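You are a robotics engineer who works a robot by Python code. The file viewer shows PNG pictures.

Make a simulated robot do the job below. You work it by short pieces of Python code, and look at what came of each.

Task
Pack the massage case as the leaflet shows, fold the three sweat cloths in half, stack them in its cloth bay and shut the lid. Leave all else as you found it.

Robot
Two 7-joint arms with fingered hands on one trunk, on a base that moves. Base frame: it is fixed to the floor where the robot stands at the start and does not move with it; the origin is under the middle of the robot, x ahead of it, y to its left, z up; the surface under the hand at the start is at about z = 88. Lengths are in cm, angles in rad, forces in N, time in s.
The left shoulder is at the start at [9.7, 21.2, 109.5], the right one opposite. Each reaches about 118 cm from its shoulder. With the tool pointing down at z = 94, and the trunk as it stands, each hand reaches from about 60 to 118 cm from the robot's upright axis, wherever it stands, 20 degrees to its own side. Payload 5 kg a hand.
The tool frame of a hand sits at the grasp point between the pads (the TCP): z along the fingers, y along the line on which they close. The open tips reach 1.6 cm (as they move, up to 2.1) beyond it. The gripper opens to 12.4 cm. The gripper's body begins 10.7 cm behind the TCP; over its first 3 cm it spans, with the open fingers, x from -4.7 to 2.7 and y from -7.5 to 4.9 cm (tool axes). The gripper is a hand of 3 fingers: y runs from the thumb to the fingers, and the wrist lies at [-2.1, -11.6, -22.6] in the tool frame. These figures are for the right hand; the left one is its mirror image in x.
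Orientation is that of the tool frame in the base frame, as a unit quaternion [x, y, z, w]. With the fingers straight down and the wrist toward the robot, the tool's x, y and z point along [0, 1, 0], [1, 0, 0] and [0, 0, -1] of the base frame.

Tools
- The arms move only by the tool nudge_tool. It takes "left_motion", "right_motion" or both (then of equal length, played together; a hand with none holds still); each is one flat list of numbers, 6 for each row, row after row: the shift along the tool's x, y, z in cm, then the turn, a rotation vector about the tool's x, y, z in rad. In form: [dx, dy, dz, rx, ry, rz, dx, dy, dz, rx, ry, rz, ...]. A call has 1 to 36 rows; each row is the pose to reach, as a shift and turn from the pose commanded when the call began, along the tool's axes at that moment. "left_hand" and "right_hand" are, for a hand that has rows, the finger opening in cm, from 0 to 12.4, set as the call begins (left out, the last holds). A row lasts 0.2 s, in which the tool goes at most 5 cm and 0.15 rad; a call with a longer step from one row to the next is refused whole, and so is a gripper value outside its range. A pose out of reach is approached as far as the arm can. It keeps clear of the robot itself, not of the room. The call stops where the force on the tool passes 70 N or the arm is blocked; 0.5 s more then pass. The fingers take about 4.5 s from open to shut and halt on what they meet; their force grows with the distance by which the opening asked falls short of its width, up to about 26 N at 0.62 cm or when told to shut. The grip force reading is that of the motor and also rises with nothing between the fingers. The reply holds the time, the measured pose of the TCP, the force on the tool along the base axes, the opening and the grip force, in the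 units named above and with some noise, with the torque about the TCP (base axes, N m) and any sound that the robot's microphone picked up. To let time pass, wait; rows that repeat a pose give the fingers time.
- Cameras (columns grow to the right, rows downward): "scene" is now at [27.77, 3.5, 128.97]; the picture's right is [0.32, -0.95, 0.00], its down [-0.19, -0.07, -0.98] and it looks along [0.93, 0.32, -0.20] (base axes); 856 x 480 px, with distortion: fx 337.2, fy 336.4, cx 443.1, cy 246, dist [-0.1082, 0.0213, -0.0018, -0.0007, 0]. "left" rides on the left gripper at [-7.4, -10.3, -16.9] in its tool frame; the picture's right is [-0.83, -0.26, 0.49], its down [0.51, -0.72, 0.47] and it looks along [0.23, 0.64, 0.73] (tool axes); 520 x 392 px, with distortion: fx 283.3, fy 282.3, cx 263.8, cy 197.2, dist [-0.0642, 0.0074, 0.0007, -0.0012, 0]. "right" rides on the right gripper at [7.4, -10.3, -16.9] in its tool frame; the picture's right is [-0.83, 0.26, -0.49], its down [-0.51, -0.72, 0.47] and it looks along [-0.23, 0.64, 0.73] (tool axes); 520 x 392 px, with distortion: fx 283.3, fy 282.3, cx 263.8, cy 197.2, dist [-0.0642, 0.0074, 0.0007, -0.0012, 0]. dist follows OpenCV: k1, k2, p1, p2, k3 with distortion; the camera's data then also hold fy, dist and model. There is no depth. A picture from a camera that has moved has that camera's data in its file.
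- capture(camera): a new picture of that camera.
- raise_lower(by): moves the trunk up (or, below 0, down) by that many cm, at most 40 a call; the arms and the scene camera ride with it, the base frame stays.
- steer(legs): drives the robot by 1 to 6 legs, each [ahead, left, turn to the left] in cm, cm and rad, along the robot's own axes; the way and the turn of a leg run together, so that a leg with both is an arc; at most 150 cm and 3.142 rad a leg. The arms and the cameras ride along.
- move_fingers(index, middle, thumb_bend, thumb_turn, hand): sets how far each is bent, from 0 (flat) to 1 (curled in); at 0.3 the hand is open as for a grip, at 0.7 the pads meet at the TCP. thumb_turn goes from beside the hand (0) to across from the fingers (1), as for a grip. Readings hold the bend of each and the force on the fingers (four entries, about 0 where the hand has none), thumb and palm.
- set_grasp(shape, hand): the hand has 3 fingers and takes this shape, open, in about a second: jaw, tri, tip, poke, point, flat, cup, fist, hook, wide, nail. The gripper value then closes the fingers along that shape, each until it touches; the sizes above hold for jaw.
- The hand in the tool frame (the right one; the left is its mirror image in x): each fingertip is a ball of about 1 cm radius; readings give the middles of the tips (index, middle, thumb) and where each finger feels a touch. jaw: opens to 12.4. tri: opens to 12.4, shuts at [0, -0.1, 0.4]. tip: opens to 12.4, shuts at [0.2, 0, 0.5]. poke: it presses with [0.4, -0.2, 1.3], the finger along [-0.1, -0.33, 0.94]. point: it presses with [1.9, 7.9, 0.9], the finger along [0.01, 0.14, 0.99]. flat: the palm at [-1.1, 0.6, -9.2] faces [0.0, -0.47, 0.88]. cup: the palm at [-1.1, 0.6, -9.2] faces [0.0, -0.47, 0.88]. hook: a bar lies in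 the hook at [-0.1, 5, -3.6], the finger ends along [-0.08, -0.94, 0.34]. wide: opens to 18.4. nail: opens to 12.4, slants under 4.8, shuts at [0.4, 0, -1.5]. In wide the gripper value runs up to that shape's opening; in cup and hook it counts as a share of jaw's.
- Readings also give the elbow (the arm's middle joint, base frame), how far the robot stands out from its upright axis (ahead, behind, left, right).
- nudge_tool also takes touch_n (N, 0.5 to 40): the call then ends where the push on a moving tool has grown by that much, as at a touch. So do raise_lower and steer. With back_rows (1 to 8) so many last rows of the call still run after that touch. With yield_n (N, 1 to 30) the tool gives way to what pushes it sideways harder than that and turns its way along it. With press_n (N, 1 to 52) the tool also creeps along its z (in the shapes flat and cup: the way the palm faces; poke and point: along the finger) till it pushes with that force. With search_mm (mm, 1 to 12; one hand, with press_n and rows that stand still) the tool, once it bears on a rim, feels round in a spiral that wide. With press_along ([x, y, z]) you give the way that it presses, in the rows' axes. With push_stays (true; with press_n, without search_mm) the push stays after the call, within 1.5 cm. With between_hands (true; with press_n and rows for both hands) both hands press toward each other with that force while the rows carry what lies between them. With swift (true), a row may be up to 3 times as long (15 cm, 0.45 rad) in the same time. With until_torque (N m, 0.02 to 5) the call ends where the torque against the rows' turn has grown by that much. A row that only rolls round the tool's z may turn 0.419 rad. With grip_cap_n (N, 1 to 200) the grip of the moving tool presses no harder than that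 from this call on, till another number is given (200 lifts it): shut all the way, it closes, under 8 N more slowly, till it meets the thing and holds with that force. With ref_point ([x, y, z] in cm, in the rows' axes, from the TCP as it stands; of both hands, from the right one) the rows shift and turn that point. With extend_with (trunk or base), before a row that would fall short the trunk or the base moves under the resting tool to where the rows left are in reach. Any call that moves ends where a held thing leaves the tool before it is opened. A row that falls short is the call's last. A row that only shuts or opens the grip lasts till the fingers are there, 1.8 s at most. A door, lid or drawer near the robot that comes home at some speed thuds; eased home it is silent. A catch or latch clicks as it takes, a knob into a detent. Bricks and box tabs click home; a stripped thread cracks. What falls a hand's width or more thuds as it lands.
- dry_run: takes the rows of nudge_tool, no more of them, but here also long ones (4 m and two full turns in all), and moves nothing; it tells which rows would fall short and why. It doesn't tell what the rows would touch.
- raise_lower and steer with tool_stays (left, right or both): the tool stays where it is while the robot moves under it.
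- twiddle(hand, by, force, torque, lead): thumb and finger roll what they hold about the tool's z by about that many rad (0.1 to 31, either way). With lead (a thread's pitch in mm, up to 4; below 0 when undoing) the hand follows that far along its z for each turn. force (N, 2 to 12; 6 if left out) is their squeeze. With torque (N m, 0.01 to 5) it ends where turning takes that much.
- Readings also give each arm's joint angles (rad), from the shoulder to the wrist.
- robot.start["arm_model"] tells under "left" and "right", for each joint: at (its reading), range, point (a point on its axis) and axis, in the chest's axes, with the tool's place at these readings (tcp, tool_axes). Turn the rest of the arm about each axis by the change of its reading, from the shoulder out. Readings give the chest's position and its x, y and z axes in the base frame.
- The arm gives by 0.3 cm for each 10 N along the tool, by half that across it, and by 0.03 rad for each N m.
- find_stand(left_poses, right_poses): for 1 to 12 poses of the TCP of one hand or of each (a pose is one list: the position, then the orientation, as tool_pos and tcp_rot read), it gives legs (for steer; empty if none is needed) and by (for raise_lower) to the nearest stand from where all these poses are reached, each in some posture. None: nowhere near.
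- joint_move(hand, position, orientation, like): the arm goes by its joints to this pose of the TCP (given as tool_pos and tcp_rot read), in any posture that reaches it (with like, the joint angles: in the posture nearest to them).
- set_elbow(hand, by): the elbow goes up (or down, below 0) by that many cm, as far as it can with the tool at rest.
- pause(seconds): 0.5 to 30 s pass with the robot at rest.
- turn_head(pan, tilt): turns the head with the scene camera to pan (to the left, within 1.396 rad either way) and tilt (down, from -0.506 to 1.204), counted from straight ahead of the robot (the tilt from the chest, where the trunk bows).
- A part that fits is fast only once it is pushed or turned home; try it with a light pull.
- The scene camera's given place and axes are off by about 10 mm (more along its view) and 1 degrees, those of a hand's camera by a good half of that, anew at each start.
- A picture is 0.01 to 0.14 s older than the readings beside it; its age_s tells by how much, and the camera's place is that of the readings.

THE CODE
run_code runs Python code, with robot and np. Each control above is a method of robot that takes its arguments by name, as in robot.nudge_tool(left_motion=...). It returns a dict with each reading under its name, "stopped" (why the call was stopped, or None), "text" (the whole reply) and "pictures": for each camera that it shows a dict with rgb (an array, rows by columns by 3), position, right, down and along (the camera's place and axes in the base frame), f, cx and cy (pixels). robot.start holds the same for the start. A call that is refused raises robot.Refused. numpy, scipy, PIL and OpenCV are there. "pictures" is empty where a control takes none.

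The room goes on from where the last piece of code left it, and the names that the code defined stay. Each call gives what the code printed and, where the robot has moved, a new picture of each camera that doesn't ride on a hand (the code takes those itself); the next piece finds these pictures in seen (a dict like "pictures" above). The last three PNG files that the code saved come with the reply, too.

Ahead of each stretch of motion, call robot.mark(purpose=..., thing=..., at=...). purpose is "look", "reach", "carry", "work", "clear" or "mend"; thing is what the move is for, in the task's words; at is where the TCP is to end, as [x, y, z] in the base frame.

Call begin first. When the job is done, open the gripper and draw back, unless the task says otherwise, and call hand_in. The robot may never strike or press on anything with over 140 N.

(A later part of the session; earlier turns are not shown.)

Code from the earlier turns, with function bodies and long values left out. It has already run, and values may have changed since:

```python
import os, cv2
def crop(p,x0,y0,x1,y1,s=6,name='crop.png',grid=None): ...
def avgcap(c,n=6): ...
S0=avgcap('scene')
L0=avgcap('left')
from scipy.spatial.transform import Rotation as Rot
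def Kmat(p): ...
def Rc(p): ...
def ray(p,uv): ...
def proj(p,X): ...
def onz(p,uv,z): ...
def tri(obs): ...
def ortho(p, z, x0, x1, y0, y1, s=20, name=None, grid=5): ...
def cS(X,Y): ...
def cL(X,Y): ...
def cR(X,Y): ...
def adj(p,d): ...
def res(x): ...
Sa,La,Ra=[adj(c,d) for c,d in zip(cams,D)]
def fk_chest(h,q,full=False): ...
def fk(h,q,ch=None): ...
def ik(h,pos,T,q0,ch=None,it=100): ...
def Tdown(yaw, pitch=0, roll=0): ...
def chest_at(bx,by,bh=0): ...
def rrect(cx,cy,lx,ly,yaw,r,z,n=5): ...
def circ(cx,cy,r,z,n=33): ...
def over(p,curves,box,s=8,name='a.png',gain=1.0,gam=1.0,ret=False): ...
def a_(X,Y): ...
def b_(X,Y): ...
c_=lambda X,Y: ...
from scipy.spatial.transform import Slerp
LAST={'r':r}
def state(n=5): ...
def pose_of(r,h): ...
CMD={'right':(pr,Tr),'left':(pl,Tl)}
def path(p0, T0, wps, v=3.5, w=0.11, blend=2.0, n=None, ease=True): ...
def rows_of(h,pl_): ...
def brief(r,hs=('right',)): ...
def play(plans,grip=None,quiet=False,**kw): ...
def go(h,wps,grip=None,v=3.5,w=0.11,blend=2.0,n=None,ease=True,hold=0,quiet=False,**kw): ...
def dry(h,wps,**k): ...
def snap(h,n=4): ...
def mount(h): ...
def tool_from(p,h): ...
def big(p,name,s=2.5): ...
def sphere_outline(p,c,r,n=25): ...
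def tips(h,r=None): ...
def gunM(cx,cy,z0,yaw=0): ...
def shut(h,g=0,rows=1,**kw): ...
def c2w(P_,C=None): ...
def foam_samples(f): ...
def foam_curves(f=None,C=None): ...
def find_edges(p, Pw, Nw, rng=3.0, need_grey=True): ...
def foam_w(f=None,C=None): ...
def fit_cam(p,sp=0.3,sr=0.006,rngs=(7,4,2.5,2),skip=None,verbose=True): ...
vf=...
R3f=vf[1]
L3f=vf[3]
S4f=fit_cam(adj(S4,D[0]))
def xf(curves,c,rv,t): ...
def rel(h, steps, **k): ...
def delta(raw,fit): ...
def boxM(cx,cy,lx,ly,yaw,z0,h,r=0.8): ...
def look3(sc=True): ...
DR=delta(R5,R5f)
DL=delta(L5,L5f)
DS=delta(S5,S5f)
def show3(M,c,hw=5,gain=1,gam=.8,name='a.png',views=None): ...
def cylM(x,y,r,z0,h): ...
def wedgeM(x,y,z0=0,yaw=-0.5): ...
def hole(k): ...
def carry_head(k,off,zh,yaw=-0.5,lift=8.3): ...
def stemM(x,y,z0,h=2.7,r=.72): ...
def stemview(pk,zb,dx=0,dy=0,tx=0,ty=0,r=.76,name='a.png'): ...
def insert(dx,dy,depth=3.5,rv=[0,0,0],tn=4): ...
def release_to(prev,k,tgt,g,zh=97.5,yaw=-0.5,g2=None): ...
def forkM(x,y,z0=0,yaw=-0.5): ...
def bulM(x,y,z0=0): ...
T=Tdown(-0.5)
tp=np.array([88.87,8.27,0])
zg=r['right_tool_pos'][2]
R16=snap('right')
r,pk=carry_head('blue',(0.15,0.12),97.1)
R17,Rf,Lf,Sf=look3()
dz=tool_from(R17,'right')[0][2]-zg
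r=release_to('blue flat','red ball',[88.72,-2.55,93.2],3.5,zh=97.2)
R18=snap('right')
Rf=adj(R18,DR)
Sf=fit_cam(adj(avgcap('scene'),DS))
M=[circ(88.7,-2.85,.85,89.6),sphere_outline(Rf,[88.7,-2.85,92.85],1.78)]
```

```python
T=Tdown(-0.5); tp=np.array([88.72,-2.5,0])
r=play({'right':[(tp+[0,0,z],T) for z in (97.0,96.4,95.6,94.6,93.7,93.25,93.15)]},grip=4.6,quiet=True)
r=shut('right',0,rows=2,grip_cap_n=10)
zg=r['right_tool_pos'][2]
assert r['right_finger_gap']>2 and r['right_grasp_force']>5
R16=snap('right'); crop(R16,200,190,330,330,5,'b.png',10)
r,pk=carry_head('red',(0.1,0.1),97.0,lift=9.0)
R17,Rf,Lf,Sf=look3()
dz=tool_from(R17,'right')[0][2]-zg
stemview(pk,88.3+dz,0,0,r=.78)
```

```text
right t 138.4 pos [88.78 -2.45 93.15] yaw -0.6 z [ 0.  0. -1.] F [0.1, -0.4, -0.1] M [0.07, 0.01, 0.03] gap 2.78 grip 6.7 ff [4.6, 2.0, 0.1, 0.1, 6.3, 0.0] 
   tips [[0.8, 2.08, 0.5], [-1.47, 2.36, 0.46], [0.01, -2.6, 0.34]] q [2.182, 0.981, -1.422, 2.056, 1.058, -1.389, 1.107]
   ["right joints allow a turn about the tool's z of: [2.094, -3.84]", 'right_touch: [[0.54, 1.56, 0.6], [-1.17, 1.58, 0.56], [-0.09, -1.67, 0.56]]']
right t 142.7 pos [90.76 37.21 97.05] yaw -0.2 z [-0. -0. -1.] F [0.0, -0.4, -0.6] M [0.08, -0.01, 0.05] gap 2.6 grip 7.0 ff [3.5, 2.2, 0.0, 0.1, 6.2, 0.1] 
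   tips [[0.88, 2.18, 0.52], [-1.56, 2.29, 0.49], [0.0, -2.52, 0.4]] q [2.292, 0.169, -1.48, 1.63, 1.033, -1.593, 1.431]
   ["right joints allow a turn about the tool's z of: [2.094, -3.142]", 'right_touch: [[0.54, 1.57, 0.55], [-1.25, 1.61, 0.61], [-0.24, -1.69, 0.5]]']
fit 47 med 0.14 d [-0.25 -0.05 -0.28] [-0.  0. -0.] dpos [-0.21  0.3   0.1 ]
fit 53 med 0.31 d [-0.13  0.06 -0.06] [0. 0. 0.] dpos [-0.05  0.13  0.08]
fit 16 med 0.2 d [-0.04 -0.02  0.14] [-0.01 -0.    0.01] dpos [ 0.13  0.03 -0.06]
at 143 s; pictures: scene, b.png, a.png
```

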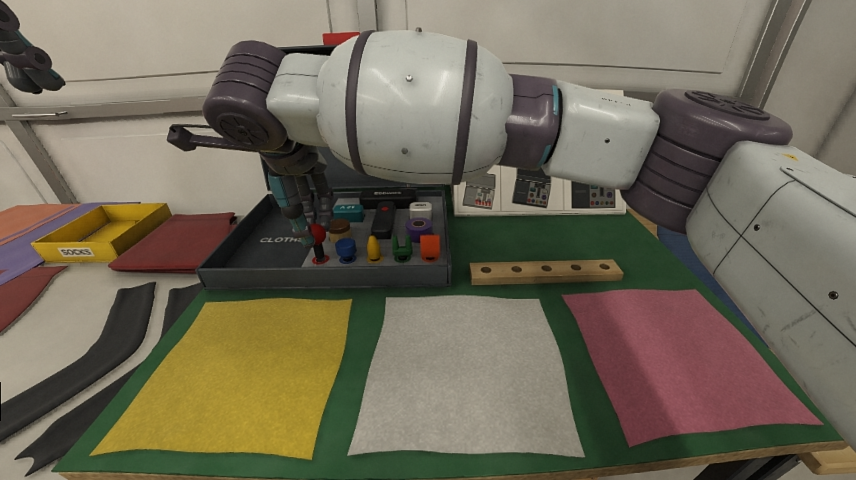

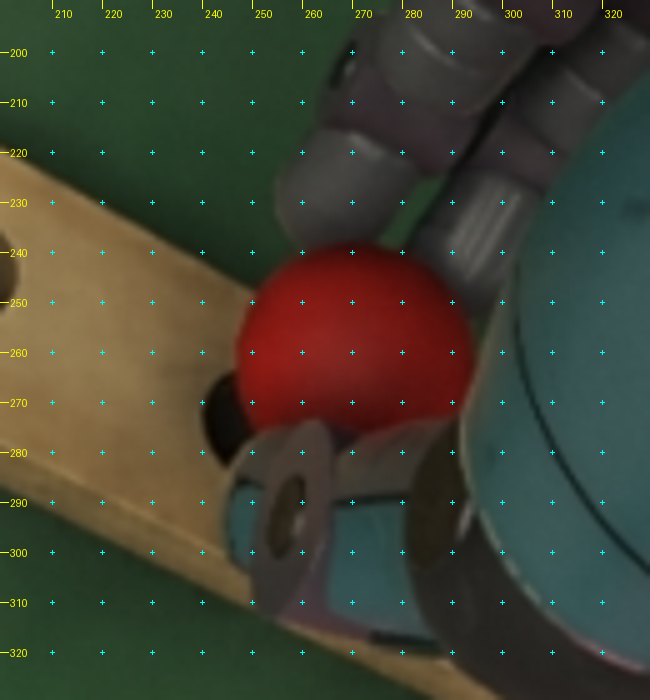

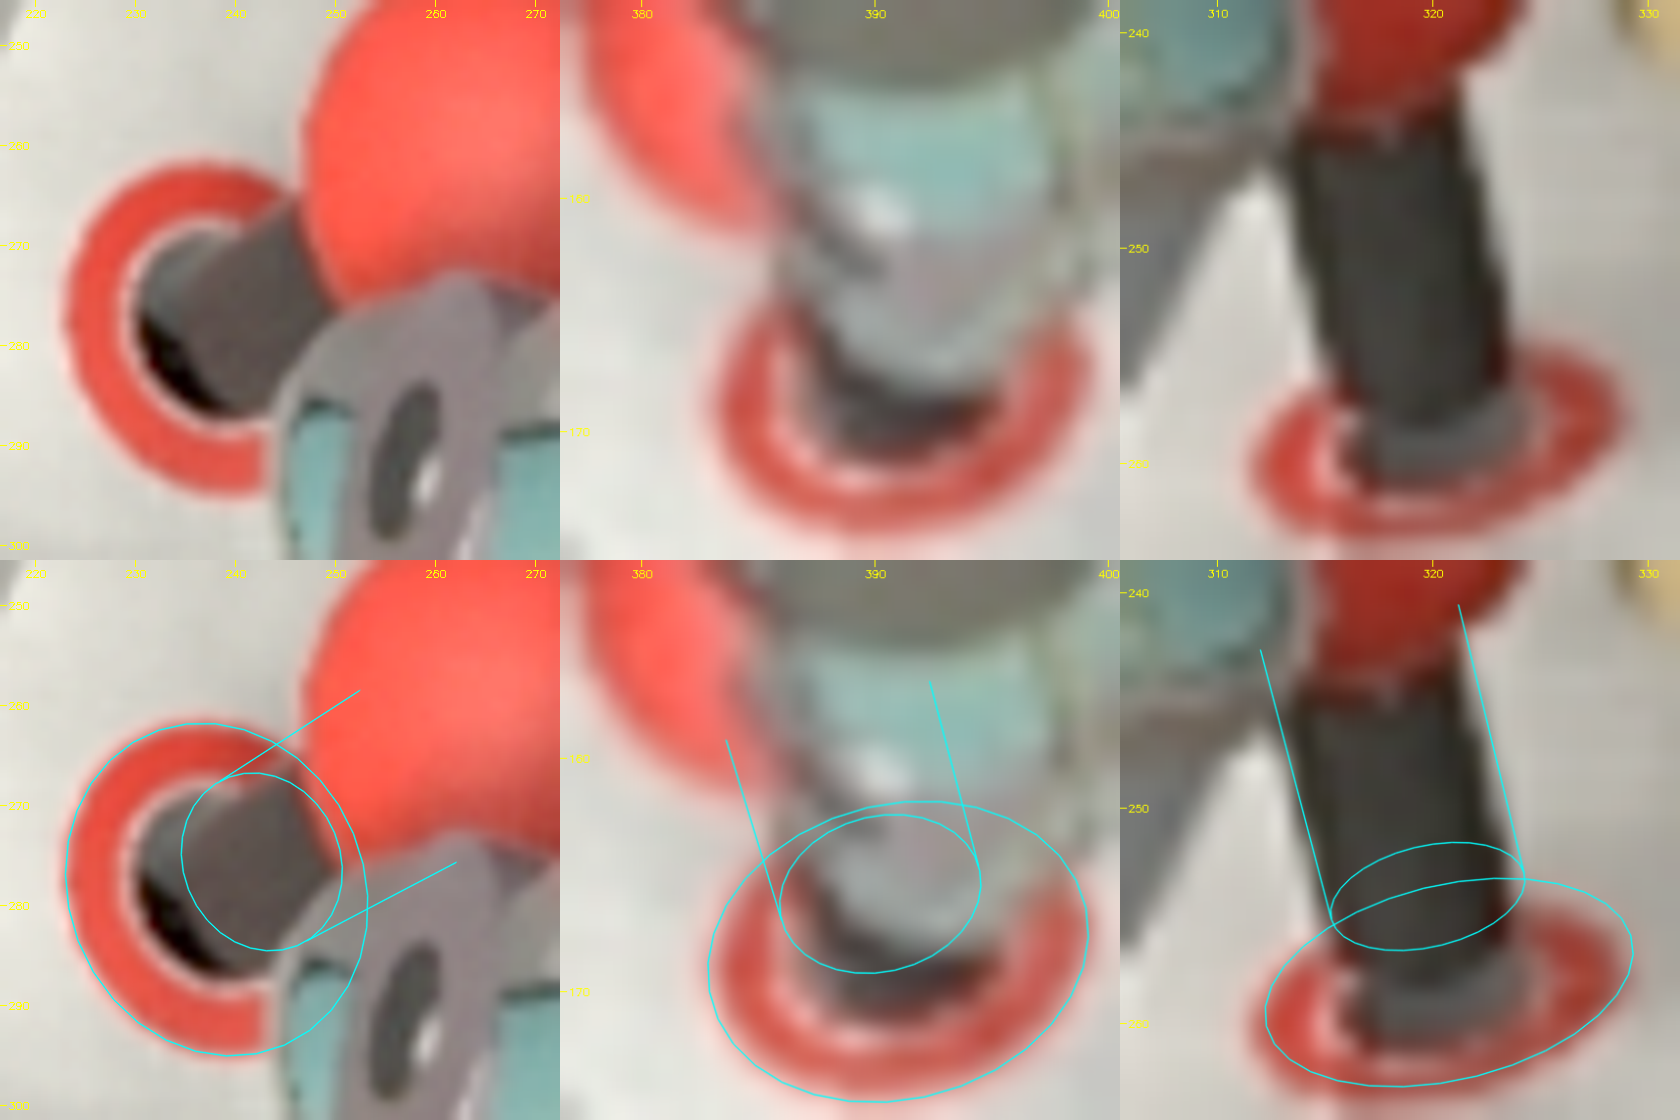

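```python
r=insert(0.18,0.1,3.7)
print(zg)
R8=snap('right'); crop(R8,180,190,330,340,6,'a.png')
```

```text
right t 145.3 pos [90.91 37.32 94.02] yaw -0.2 z [-0. -0. -1.] F [0.4, -0.1, 0.6] M [0.01, 0.12, 0.02] gap 2.71 grip 8.3 ff [4.6, 3.6, 0.0, 0.0, 8.2, 0.0] 
   tips [[0.88, 2.18, 0.52], [-1.5, 2.31, 0.49], [0.0, -2.52, 0.4]] q [2.251, 0.169, -1.497, 1.635, 0.993, -1.578, 1.443]
  STOPPED: stopped in row 10 (right hand): the force on the tool changed by as much as was asked; the commanded pose now lies on the row's line, as far along as the tool got
   ["right joints allow a turn about the tool's z of: [2.094, -3.142]", "stopped in row 10 (right hand): the force on the tool changed by as much as was asked; the commanded pose now lies on the row's line, as far along as the tool got", 'right_touch: [[0.49, 1.56, 0.57], [-1.31, 1.63, 0.57], [-0.09, -1.68, 0.51]]']
93.15
at 145 s; pictures: scene, a.png
```

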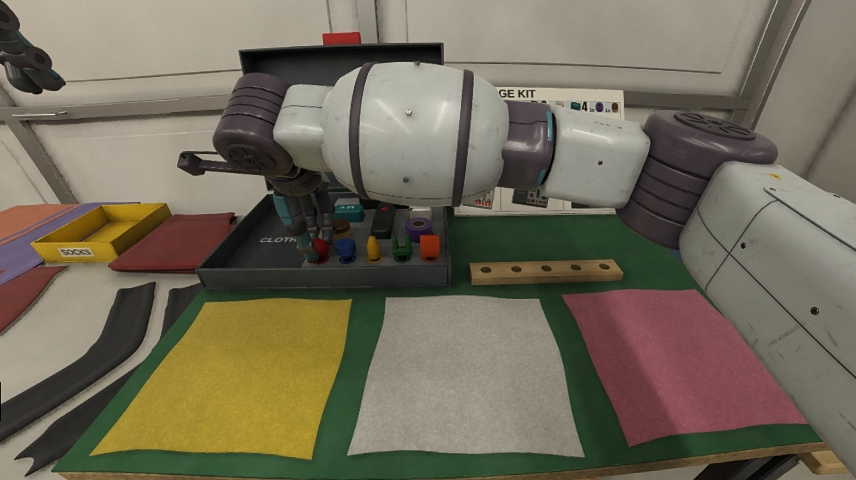

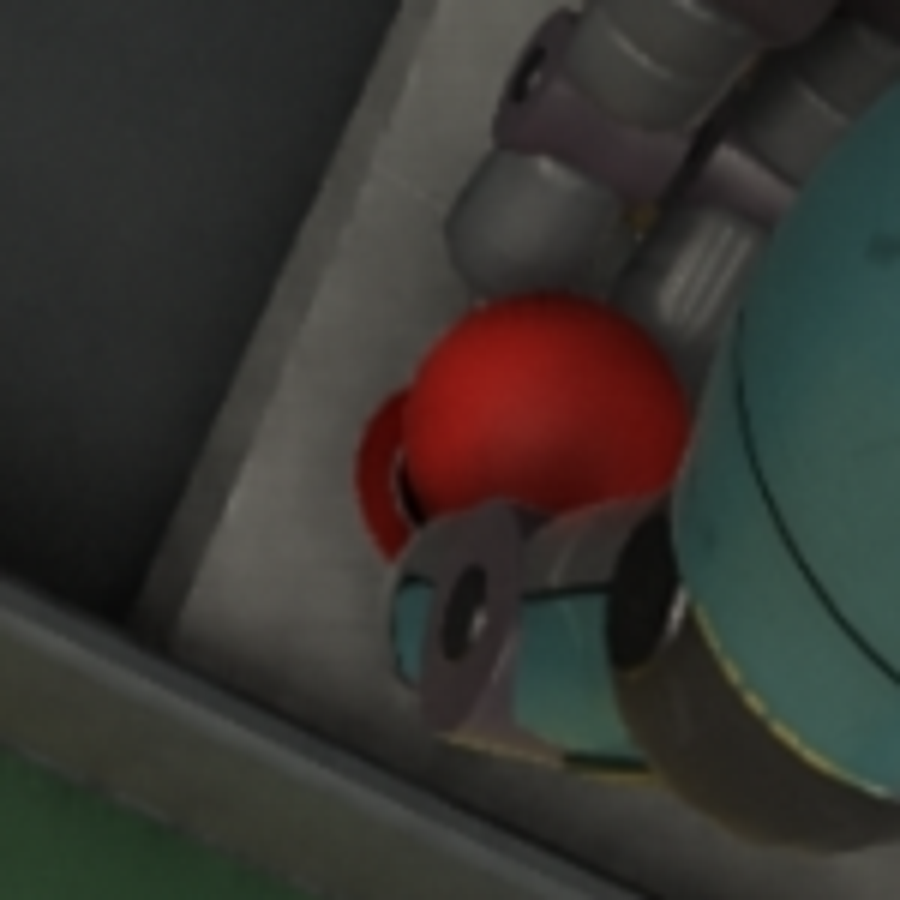

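```python
rr=LAST['r']; print(rr['chest position'],rr['robot x, y, heading'],rr['trunk travel left (down, up)'],rr['left_tool_pos'],rr['left_joint angles'])
qR=rr['right_joint angles']; qL=rr['left_joint angles']
def ikpath(h,p0,T0,q0,p1,T1,ch,n=12):
    q=np.array(q0,float); sl=Slerp([0,1],Rot.from_matrix(np.array([T0,T1])))
    for t in np.linspace(0,1,n)[1:]: q,e,er=ik(h,np.array(p0)+(np.array(p1)-p0)*t,sl(t).as_matrix(),q,ch)
    return q,e,er
def joints_w(h,q,ch):
    p,T,pts,ax=fk_chest(h,q,True); return ch[0]+pts@ch[1].T
for xb in (5,0,-8,-15):
    ch=chest_at(xb,44)
    for h,p,y,q0 in [('right',[80.5,43.3,89.5],90,[2.012,0.89,-1.112,1.101,1.958,-1.66,-1.312]),('left',[61.8,43.3,89.5],-90,[2.012,0.89,-1.112,1.101,1.958,-1.66,-1.312])]:
        for dz in (0,18):
            q,e,er=ik(h,np.array(p)+[0,0,dz],Tdown(y),q0,ch); J=joints_w(h,q,ch)
            print(xb,h,dz,q,round(e,2),round(er,3),'elbow',J[3],'wrist',J[5])
for xb in (14,18):
    ch=chest_at(xb,46)
    for h,p,y,q0 in [('right',[110.5,48,90.5],90,[2.012,0.89,-1.112,1.101,1.958,-1.66,-1.312]),('left',[91.8,48,90.5],-90,[2.012,0.89,-1.112,1.101,1.958,-1.66,-1.312])]:
        for dz in (0,18):
            q,e,er=ik(h,np.array(p)+[0,0,dz],Tdown(y),q0,ch); J=joints_w(h,q,ch)
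            print(xb,h,dz,q,round(e,2),round(er,3),'elbow',J[3],'wrist',J[5])
S1f=vf[4]
ortho(S1f,88.3,52,92,-35,62,18,'a.png')
print('laundry table corner',tri([(Sa,(202,471)),(La,(247,385))]))
crop(S0,0,300,300,480,5,'b.png',20); crop(L0,120,280,400,392,5,'c.png',20)
```

```text
[22.1, 17.57, 110.88] [13.78, 17.44, -0.003] [-28.6, 27.7] [69.12, 55.21, 123.53] [2.655, 1.321, -1.162, 2.075, 1.646, -1.792, 0.763]
5 right 0 [ 1.99  0.61 -1.22  1.63  1.78 -1.27 -0.61] 0.0 0.0 elbow [ 55.3   -1.77 102.32] wrist [ 82.63  31.72 112.05]
5 right 18 [ 2.21  0.55 -1.14  1.53  1.91 -1.45 -0.54] 0.0 0.0 elbow [ 57.18   0.55 111.52] wrist [ 82.63  31.72 130.05]
5 left 0 [ 1.96  0.77 -1.23  2.15  1.67 -1.18 -0.24] 0.0 0.0 elbow [ 50.75  95.96 102.  ] wrist [ 63.93  54.88 112.06]
5 left 18 [ 2.21  0.71 -1.11  2.04  1.92 -1.34 -0.17] 0.0 0.0 elbow [ 53.2   93.75 111.71] wrist [ 63.93  54.88 130.06]
0 right 0 [ 2.01  0.54 -1.22  1.46  1.79 -1.3  -0.71] 0.0 0.0 elbow [ 51.98   1.12 102.72] wrist [ 82.63  31.72 112.05]
0 right 18 [ 2.22  0.48 -1.15  1.35  1.9  -1.49 -0.64] 0.0 0.0 elbow [ 53.58   3.51 112.07] wrist [ 82.63  31.72 130.05]
0 left 0 [ 1.96  0.73 -1.23  2.02  1.7  -1.19 -0.34] 0.0 0.0 elbow [ 46.92  94.53 101.99] wrist [ 63.93  54.88 112.06]
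0 left 18 [ 2.2   0.67 -1.12  1.92  1.92 -1.37 -0.27] 0.0 0.0 elbow [ 49.25  92.29 111.42] wrist [ 63.93  54.88 130.06]
-8 right 0 [ 2.04  0.4  -1.22  1.14  1.81 -1.36 -0.89] 0.0 0.0 elbow [ 46.71   7.08 103.94] wrist [ 82.63  31.72 112.05]
-8 right 18 [ 2.26  0.34 -1.16  1.01  1.89 -1.54 -0.83] 0.0 0.0 elbow [ 47.72   9.84 113.75] wrist [ 82.63  31.72 130.05]
-8 left 0 [ 1.98  0.65 -1.23  1.79  1.74 -1.23 -0.49] 0.0 0.0 elbow [ 41.12  91.53 102.1 ] wrist [ 63.93  54.88 112.06]
-8 left 18 [ 2.2   0.59 -1.14  1.7   1.91 -1.41 -0.42] 0.0 0.0 elbow [ 43.17  89.26 111.37] wrist [ 63.93  54.88 130.06]
-15 right 0 [ 2.1   0.23 -1.21  0.74  1.83 -1.43 -1.1 ] 0.0 0.0 elbow [ 41.97  15.09 106.27] wrist [ 82.63  31.72 112.05]
-15 right 18 [ 2.33  0.13 -1.17  0.53  1.87 -1.62 -1.09] 0.0 0.0 elbow [ 41.98  19.66 117.19] wrist [ 82.63  31.72 130.05]
-15 left 0 [ 2.    0.57 -1.23  1.58  1.77 -1.27 -0.63] 0.0 0.0 elbow [ 36.26  88.12 102.45] wrist [ 63.93  54.88 112.06]
-15 left 18 [ 2.21  0.51 -1.15  1.48  1.9  -1.45 -0.55] 0.0 0.0 elbow [ 37.99  85.79 111.77] wrist [ 63.93  54.88 130.06]
14 right 0 [ 2.13  0.15 -1.21  0.63  1.83 -1.44 -1.13] 0.0 0.0 elbow [ 71.51  20.85 107.6 ] wrist [112.63  36.42 113.05]
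14 right 18 [ 2.39 -0.02 -1.18  0.24  1.86 -1.65 -1.21] 0.0 0.0 elbow [ 70.34  29.1  120.04] wrist [112.63  36.42 131.05]
14 left 0 [ 2.    0.6  -1.21  1.55  1.8  -1.3  -0.67] 0.0 0.0 elbow [ 64.68  91.27 102.92] wrist [ 93.93  59.58 113.06]
14 left 18 [ 2.22  0.54 -1.14  1.44  1.92 -1.49 -0.59] 0.0 0.0 elbow [ 66.48  88.77 112.16] wrist [ 93.93  59.58 131.06]
18 right 0 [ 2.09  0.28 -1.22  0.91  1.82 -1.39 -0.98] 0.0 0.0 elbow [ 74.54  15.01 105.7 ] wrist [112.63  36.42 113.05]
18 right 18 [ 2.31  0.2  -1.17  0.74  1.87 -1.57 -0.94] 0.0 0.0 elbow [ 74.85  18.7  116.17] wrist [112.63  36.42 131.05]
18 left 0 [ 1.99  0.65 -1.21  1.68  1.79 -1.28 -0.59] 0.0 0.0 elbow [ 67.3   93.43 102.68] wrist [ 93.93  59.58 113.06]
18 left 18 [ 2.21  0.59 -1.13  1.58  1.93 -1.46 -0.52] 0.0 0.0 elbow [ 69.31  90.98 111.81] wrist [ 93.93  59.58 131.06]
laundry table corner (array([57.64, 68.87, 73.32]), [array([-19.4,   2.1]), array([  6.7, -14.3])])
at 145 s; pictures: a.png, b.png, c.png
```

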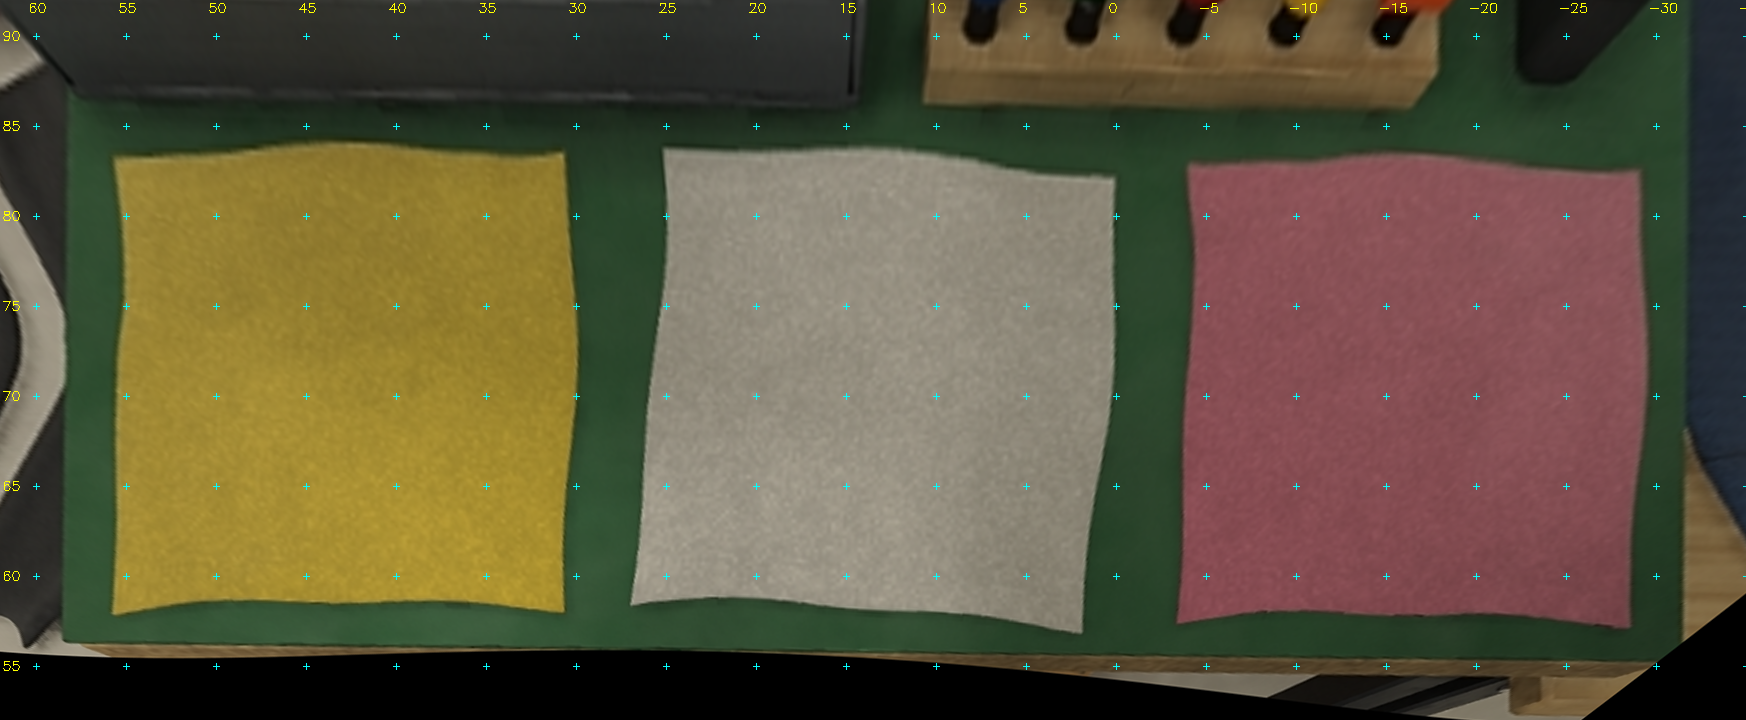

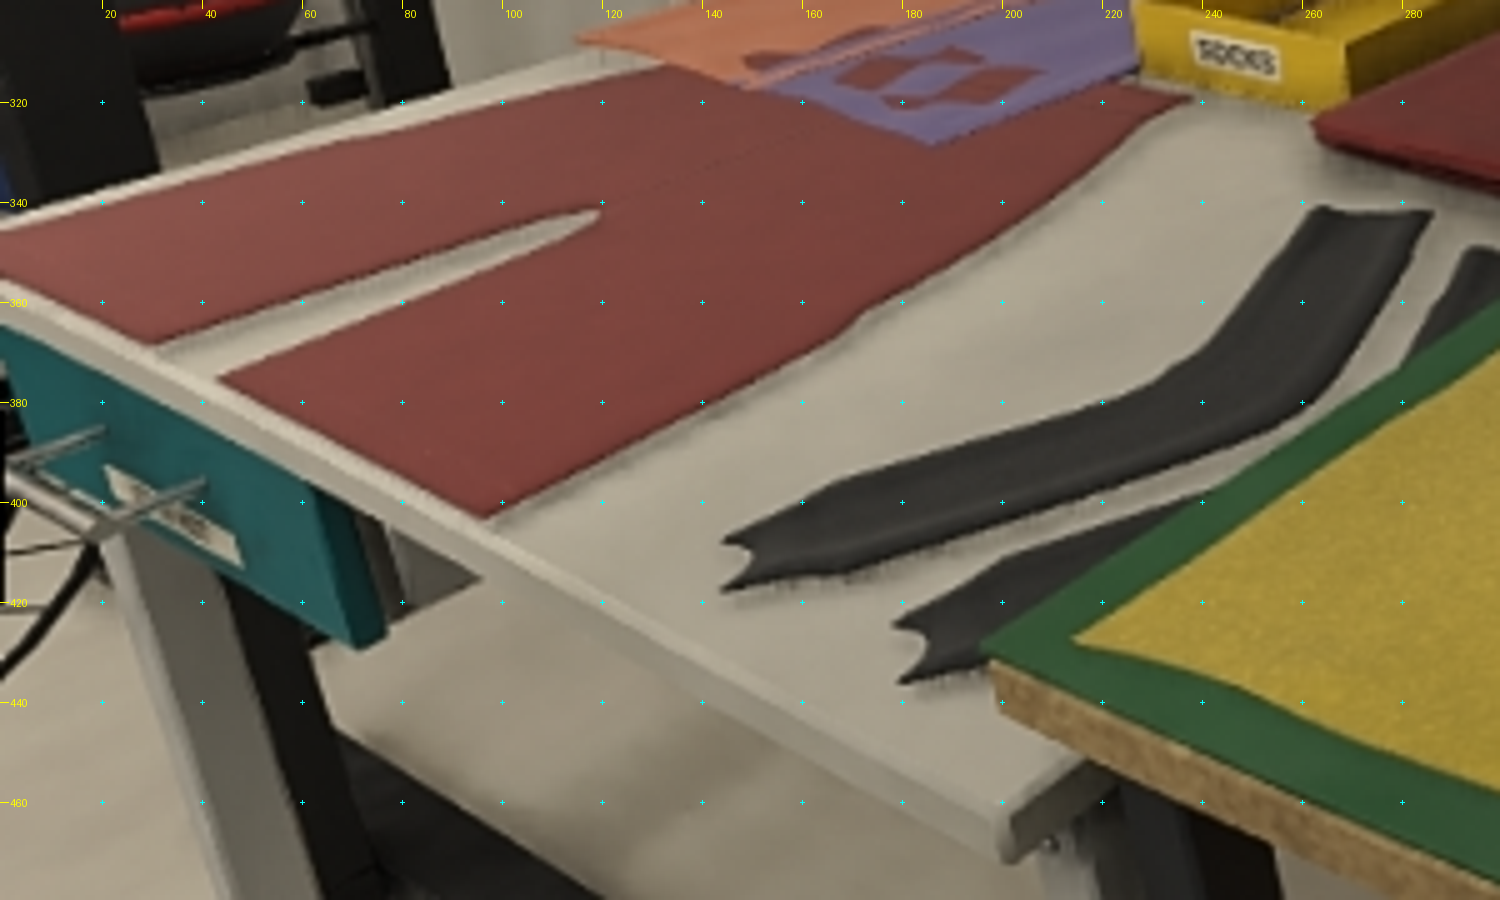

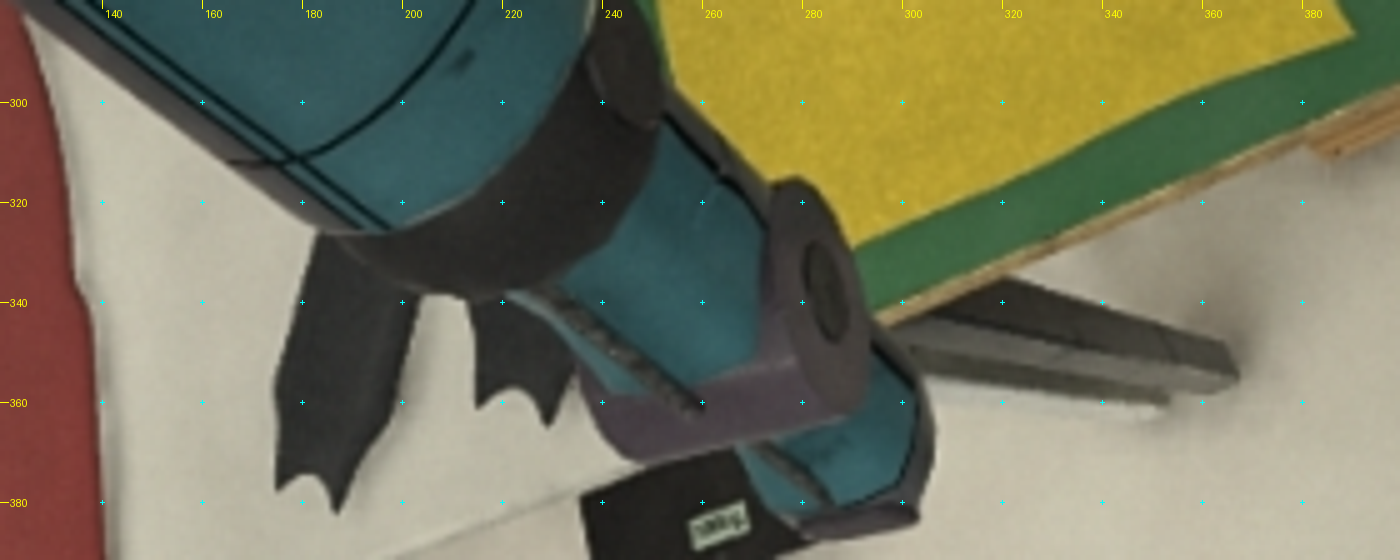

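```python
q0=[2.012,0.89,-1.112,1.101,1.958,-1.66,-1.312]
for xb,yb in [(14,44),(16,44),(18,44)]:
    ch=chest_at(xb,yb)
    for h,p,y in [('left',[61.4,43.2,89.3],-90),('left',[63,43.2,105],-90),('right',[80.4,43.2,89.3],90),('right',[111,58,104],90),('right',[111,54,100],90),('right',[111,45,90],90),('left',[92,45,90],-90)]:
        q,e,er=ik(h,np.array(p),Tdown(y),q0,ch); J=joints_w(h,q,ch)
        print(xb,h,p,q,round(e,2),round(er,3),'elbow',J[3])
print(tri([(Sa,(144,408)),(La,(174.5,377.5))]),tri([(Sa,(143.5,418)),(La,(186.5,382))]))
print(onz(Sa,(201,464),82),onz(Sa,(0,355),82),onz(Sa,(18,406),74),onz(La,(367,355),2),onz(La,(353,362),2))
# bay
for n,uv in [('NL rim',(181,9)),]: print(n,onz(R3f,uv,92.8))
ortho(L3f,88.8,83,123,35,62,24,'a.png'); ortho(L3f,92.8,83,123,35,62,24,'b.png')
print(tri([(L3f,(806/2.5,420/2.5)),(S4f,(282,239.3))]))
```

```text
14 left [61.4, 43.2, 89.3] [ 1.95  0.81 -1.24  2.38  1.59 -1.15 -0.04] 0.0 0.0 elbow [ 58.23  97.65 102.  ]
14 left [63, 43.2, 105] [ 2.2   0.76 -1.11  2.25  1.89 -1.28 -0.02] 0.0 0.0 elbow [ 60.7   95.69 111.15]
14 right [80.4, 43.2, 89.3] [ 1.96  0.72 -1.23  1.9   1.74 -1.22 -0.45] 0.0 0.0 elbow [ 61.34  -6.   101.92]
14 right [111, 58, 104] [ 2.37 -0.23 -1.18  0.06  1.85 -1.55 -1.22] 1.66 0.009 elbow [ 68.69  36.73 118.82]
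14 right [111, 54, 100] [ 2.31 -0.14 -1.19  0.16  1.84 -1.53 -1.24] 0.1 0.003 elbow [ 70.13  32.99 116.28]
14 right [111, 45, 90] [ 2.13  0.15 -1.21  0.59  1.83 -1.44 -1.16] 0.0 0.0 elbow [ 71.52  19.03 107.58]
14 left [92, 45, 90] [ 2.    0.58 -1.22  1.54  1.79 -1.29 -0.66] 0.0 0.0 elbow [ 65.07  88.54 102.72]
16 left [61.4, 43.2, 89.3] [ 1.95  0.82 -1.24  2.42  1.57 -1.15  0.  ] 0.0 0.0 elbow [ 60.06  97.83 102.02]
16 left [63, 43.2, 105] [ 2.2   0.76 -1.1   2.29  1.89 -1.27  0.02] 0.0 0.0 elbow [ 62.46  95.96 111.45]
16 right [80.4, 43.2, 89.3] [ 1.96  0.73 -1.23  1.95  1.72 -1.21 -0.41] 0.0 0.0 elbow [ 62.74  -6.75 101.88]
16 right [111, 58, 104] [ 2.34 -0.14 -1.19  0.28  1.85 -1.52 -1.11] 0.0 0.0 elbow [ 72.02  32.63 117.46]
16 right [111, 54, 100] [ 2.25  0.03 -1.2   0.55  1.84 -1.48 -1.03] 0.0 0.0 elbow [ 73.52  24.87 113.27]
16 right [111, 45, 90] [ 2.1   0.22 -1.21  0.76  1.82 -1.42 -1.07] 0.0 0.0 elbow [ 73.06  15.56 106.4 ]
16 left [92, 45, 90] [ 2.    0.61 -1.22  1.61  1.78 -1.28 -0.63] 0.0 0.0 elbow [ 66.4   89.66 102.58]
18 left [61.4, 43.2, 89.3] [ 1.95  0.82 -1.24  2.47  1.55 -1.15  0.05] 0.0 0.0 elbow [ 61.95  97.95 102.02]
18 left [63, 43.2, 105] [ 2.21  0.77 -1.09  2.34  1.89 -1.26  0.06] 0.0 0.0 elbow [ 64.26  96.17 111.79]
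18 right [80.4, 43.2, 89.3] [ 1.96  0.75 -1.23  2.01  1.71 -1.2  -0.37] 0.0 0.0 elbow [ 64.17  -7.45 101.87]
18 right [111, 58, 104] [ 2.29 -0.01 -1.2   0.58  1.84 -1.48 -0.95] 0.0 0.0 elbow [ 75.22  26.46 115.26]
18 right [111, 54, 100] [ 2.22  0.1  -1.2   0.72  1.83 -1.45 -0.94] 0.0 0.0 elbow [ 75.62  21.31 112.05]
18 right [111, 45, 90] [ 2.08  0.28 -1.21  0.89  1.82 -1.4  -1.  ] 0.0 0.0 elbow [ 74.5   12.87 105.55]
18 left [92, 45, 90] [ 1.99  0.63 -1.22  1.67  1.78 -1.27 -0.59] 0.0 0.0 elbow [ 67.73  90.7  102.48]
(array([61.99, 87.74, 79.6 ]), [array([-0.8,  0.1]), array([ 0.3, -0.7])]) (array([59.87, 83.95, 79.68]), [array([-0.9,  0.1]), array([ 0.3, -0.7])])
[55.61 57.73 82.  ] [ 57.36 148.16  82.  ] [ 53.4  128.15  74.  ] [59.36 55.11  2.  ] [58.95 61.89  2.  ]
NL rim [87.01 56.76 92.8 ]
(array([101.6 ,  48.32,  89.03]), [array([-0.1,  0.6]), array([ 0.4, -0.5])])
at 145 s; pictures: a.png, b.png
```

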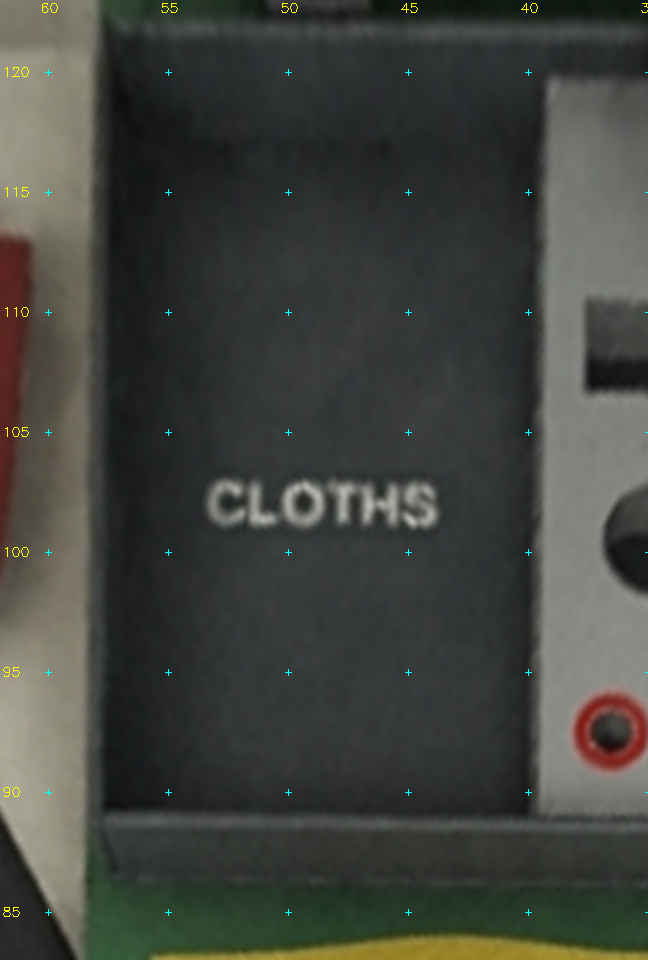

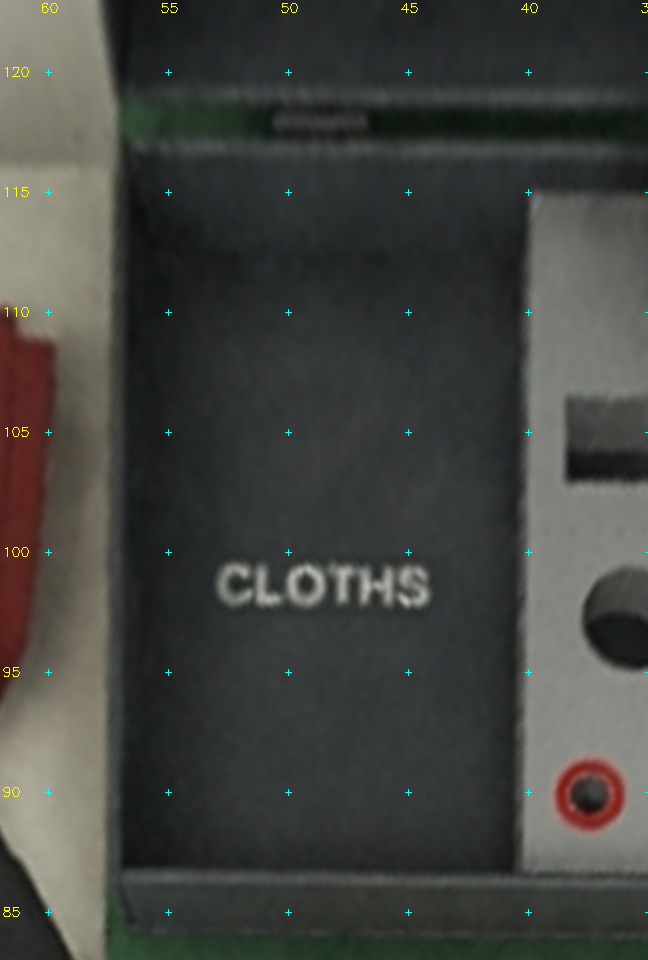

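```python
robot.mark(purpose='clear',thing='red ball head',at=[88,34,104])
shut('right',3.6,rows=1,quiet=True)
p0,T0=CMD['right']
r=go('right',[(p0+[0,0,6],T0),([87,30,106],Tdown(15))],v=3.5,blend=1.5)
SK=fit_cam(adj(avgcap('scene'),DS)); LK=adj(snap('left'),DL); RK=snap('right')
crop(LK,250,40,520,200,6,'a.png')
robot.mark(purpose='reach',thing='yellow cloth',at=[80.4,43.2,89.5])
r=robot.steer(legs=[[2.2,28.5,0]]); LAST['r']=r; brief(r,('left','right')); print(r['robot x, y, heading'])
r=robot.turn_head(pan=0.0,tilt=0.8); LAST['r']=r
for h in ('left','right'): CMD[h]=pose_of(r,h)
S6=avgcap('scene'); big(S6,'b.png',2)
```

```text
right t 148.8 pos [ 87.06  29.96 105.96] yaw 15.0 z [-0.  0. -1.] F [0.4, -0.4, -0.3] M [0.06, 0.04, 0.04] gap 3.52 grip 0.1 ff [0.0, 0.1, 0.0, 0.0, 0.0, 0.0] 
   tips [[0.76, 2.66, 0.5], [-1.57, 2.79, 0.52], [-0.06, -2.92, 0.45]] q [2.353, 0.367, -1.351, 1.803, 1.185, -1.548, 1.152]
   ["right joints allow a turn about the tool's z of: [2.443, -3.491]"]
fit 32 med 0.13 d [ 0.07  0.02 -0.05] [-0. -0.  0.] dpos [-0.06 -0.07  0.01]
left t 152.0 pos [ 71.5   82.99 123.54] yaw 0.1 z [-0.   -0.01 -1.  ] F [0.0, -0.1, -0.3] M [0.01, -0.02, 0.0] gap 12.37 grip 0.1 ff [0.1, 0.0, 0.0, 0.0, 0.1, 0.1] 
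   tips [[-0.92, 7.16, 0.38], [1.55, 7.2, 0.52], [0.06, -7.16, 0.19]] q [2.658, 1.319, -1.162, 2.073, 1.648, -1.796, 0.763]
right t 152.0 pos [ 89.32  57.71 106.05] yaw 14.7 z [-0.  0. -1.] F [0.6, -0.7, -0.1] M [0.11, 0.09, 0.08] gap 3.52 grip 0.0 ff [0.0, 0.0, 0.0, 0.1, 0.1, 0.0] 
   tips [[0.76, 2.66, 0.5], [-1.57, 2.79, 0.52], [-0.06, -2.92, 0.45]] q [2.353, 0.365, -1.351, 1.801, 1.185, -1.548, 1.154]
[16.31, 45.89, -0.007]
at 153 s; pictures: scene, a.png, b.png
```

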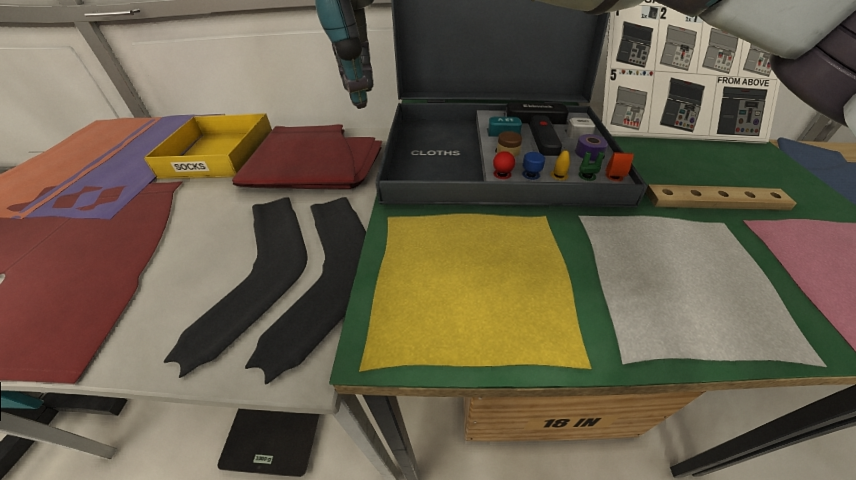

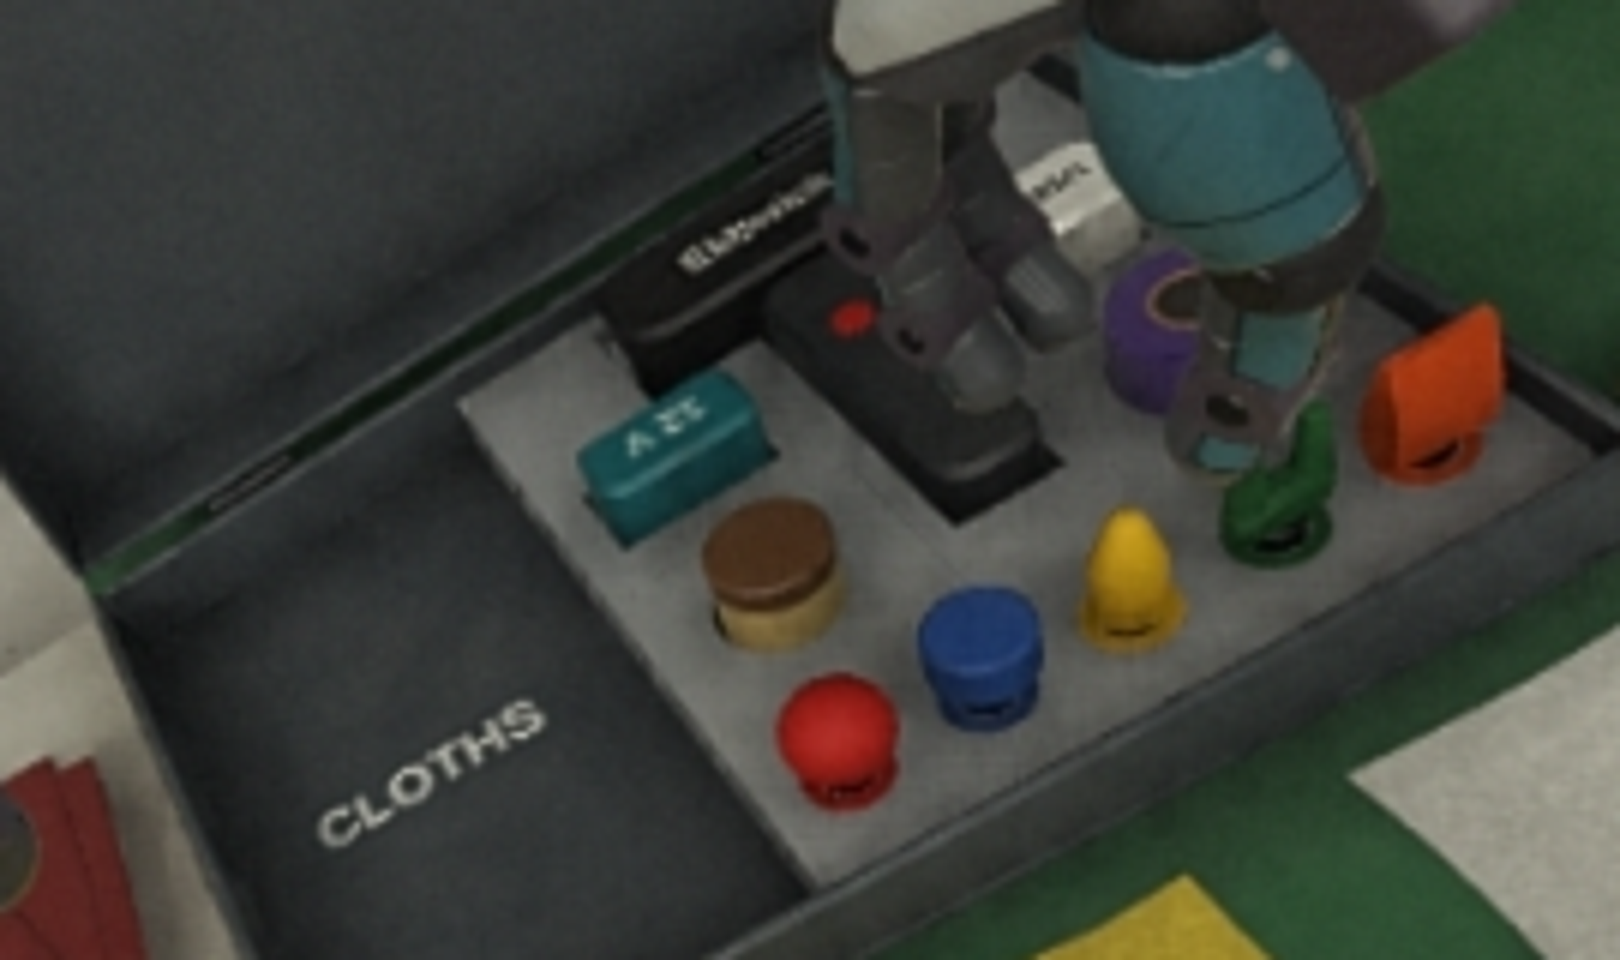

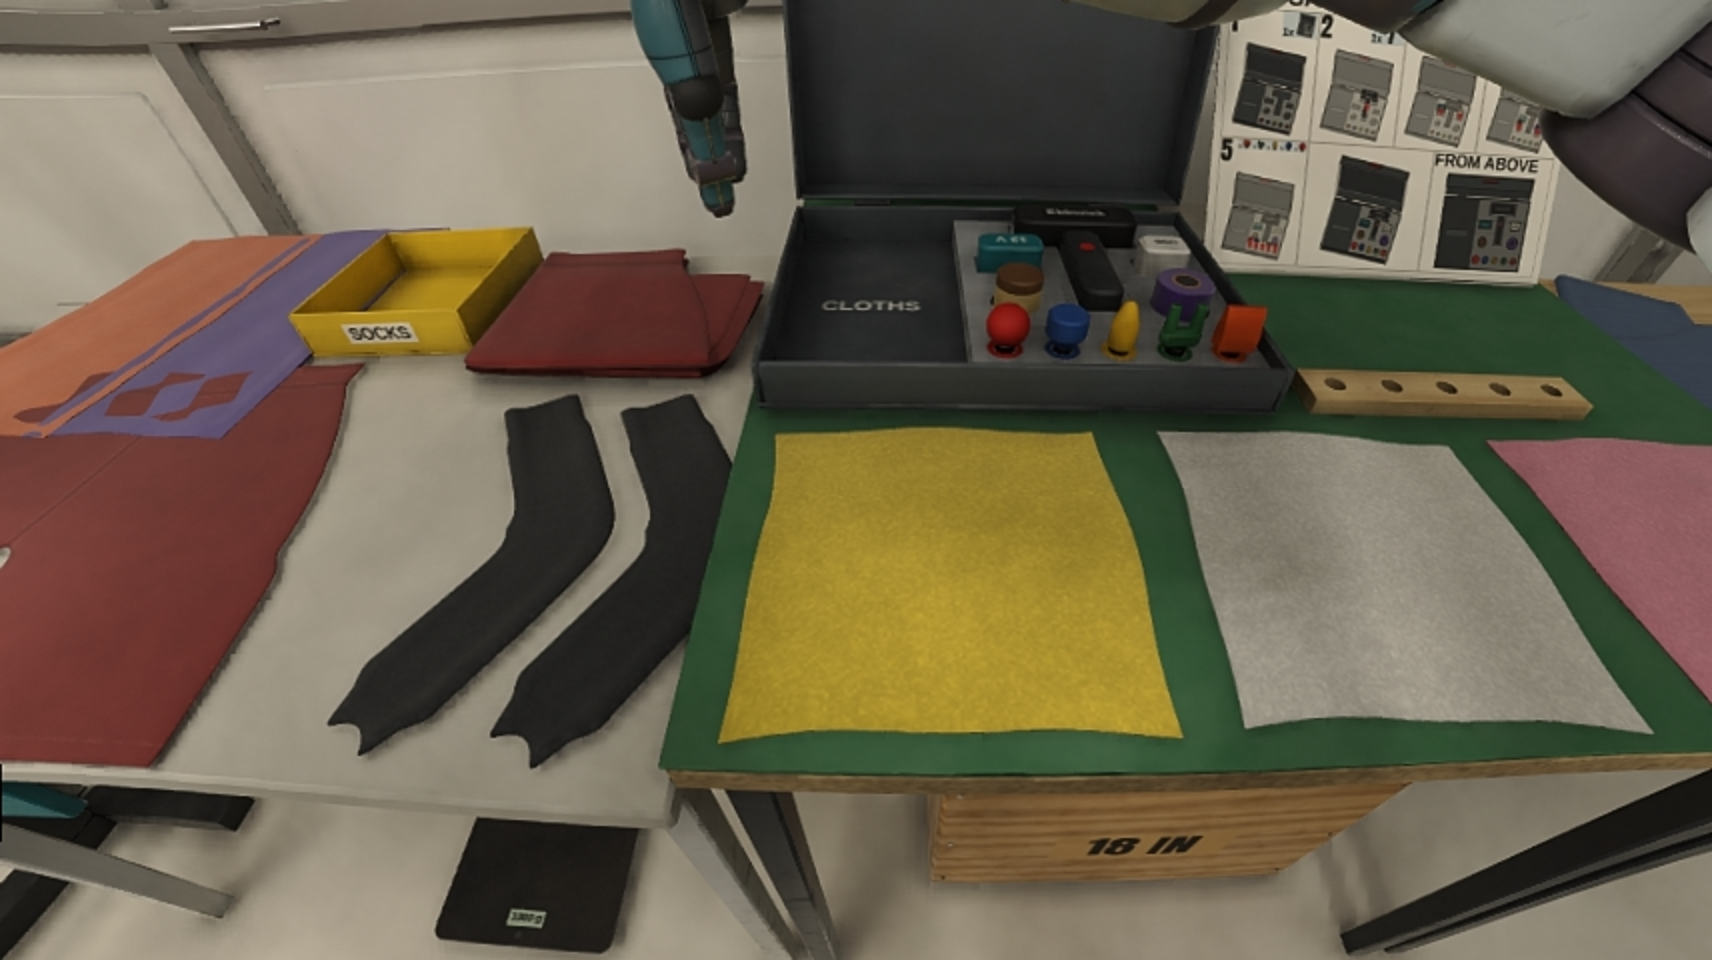

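```python
S6a=adj(S6,DS)
def cloth_mask(im,k):
    hsv=cv2.cvtColor(im,cv2.COLOR_RGB2HSV).astype(int); H,S_,V=hsv[...,0],hsv[...,1],hsv[...,2]
    if k=='yellow': m=(H>18)&(H<34)&(S_>130)&(V>70)
    elif k=='grey': m=(S_<55)&(V>95)
    else: m=((H>160)|(H<4))&(S_>60)&(S_<160)&(V>85)
    return m
def cloth_corners(p,k,box,z=88.35,s=10):
    im=ortho(p,z,*box,s,None,0); m=cloth_mask(im,k).astype(np.uint8); m=cv2.morphologyEx(m,cv2.MORPH_OPEN,np.ones((3,3)))
    n,lab,stt,_=cv2.connectedComponentsWithStats(m); j=1+stt[1:,4].argmax(); rr_,cc=np.nonzero(lab==j)
    X=box[1]-rr_/s; Y=box[3]-cc/s
    C=[np.array([X[i],Y[i]]) for i in (np.argmax(X+Y),np.argmax(X-Y),np.argmax(-X-Y),np.argmax(-X+Y))] # FL,FR,NR,NL
    return np.array(C),np.array([X.mean(),Y.mean()]),len(X)/s/s
for p in (S1f,S6a):
    print(*cloth_corners(p,'yellow',(57,85.5,28,57.5)),sep='\n'); print(*cloth_corners(p,'grey',(56.6,85.5,-2,28.5)),sep='\n')
def bayM(off=(0,0)):
    return [np.concatenate([np.linspace(a,b,6) for a,b in zip(q[:-1],q[1:])])+[off[0],off[1],0] for q in ([c2w([[-3.95,12.54,z],[25.85,12.54,z],[25.85,29.4,z],[-3.95,29.4,z],[-3.95,12.54,z]]) for z in (-2.43,1.47)])]
over(S6a,bayM()+foam_curves(),(370,85,660,215),6,'a.png',1.2,.7)
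```

```text
[[83.  55.2]
 [83.1 30.6]
 [58.  30.7]
 [58.2 55.7]]
[70.97 42.79]
630.1
[[83.6 25.1]
 [82.1  0.2]
 [56.9  2. ]
 [58.4 26.9]]
[70.67 13.23]
630.78
[[83.6 54.7]
 [83.8 30.1]
 [58.4 30.1]
 [58.3 55.2]]
[71.29 42.26]
637.53
[[83.7 24.4]
 [82.2 -0.5]
 [56.9  1.3]
 [58.6 26.3]]
[70.76 12.53]
631.78
at 153 s; pictures: a.png
```

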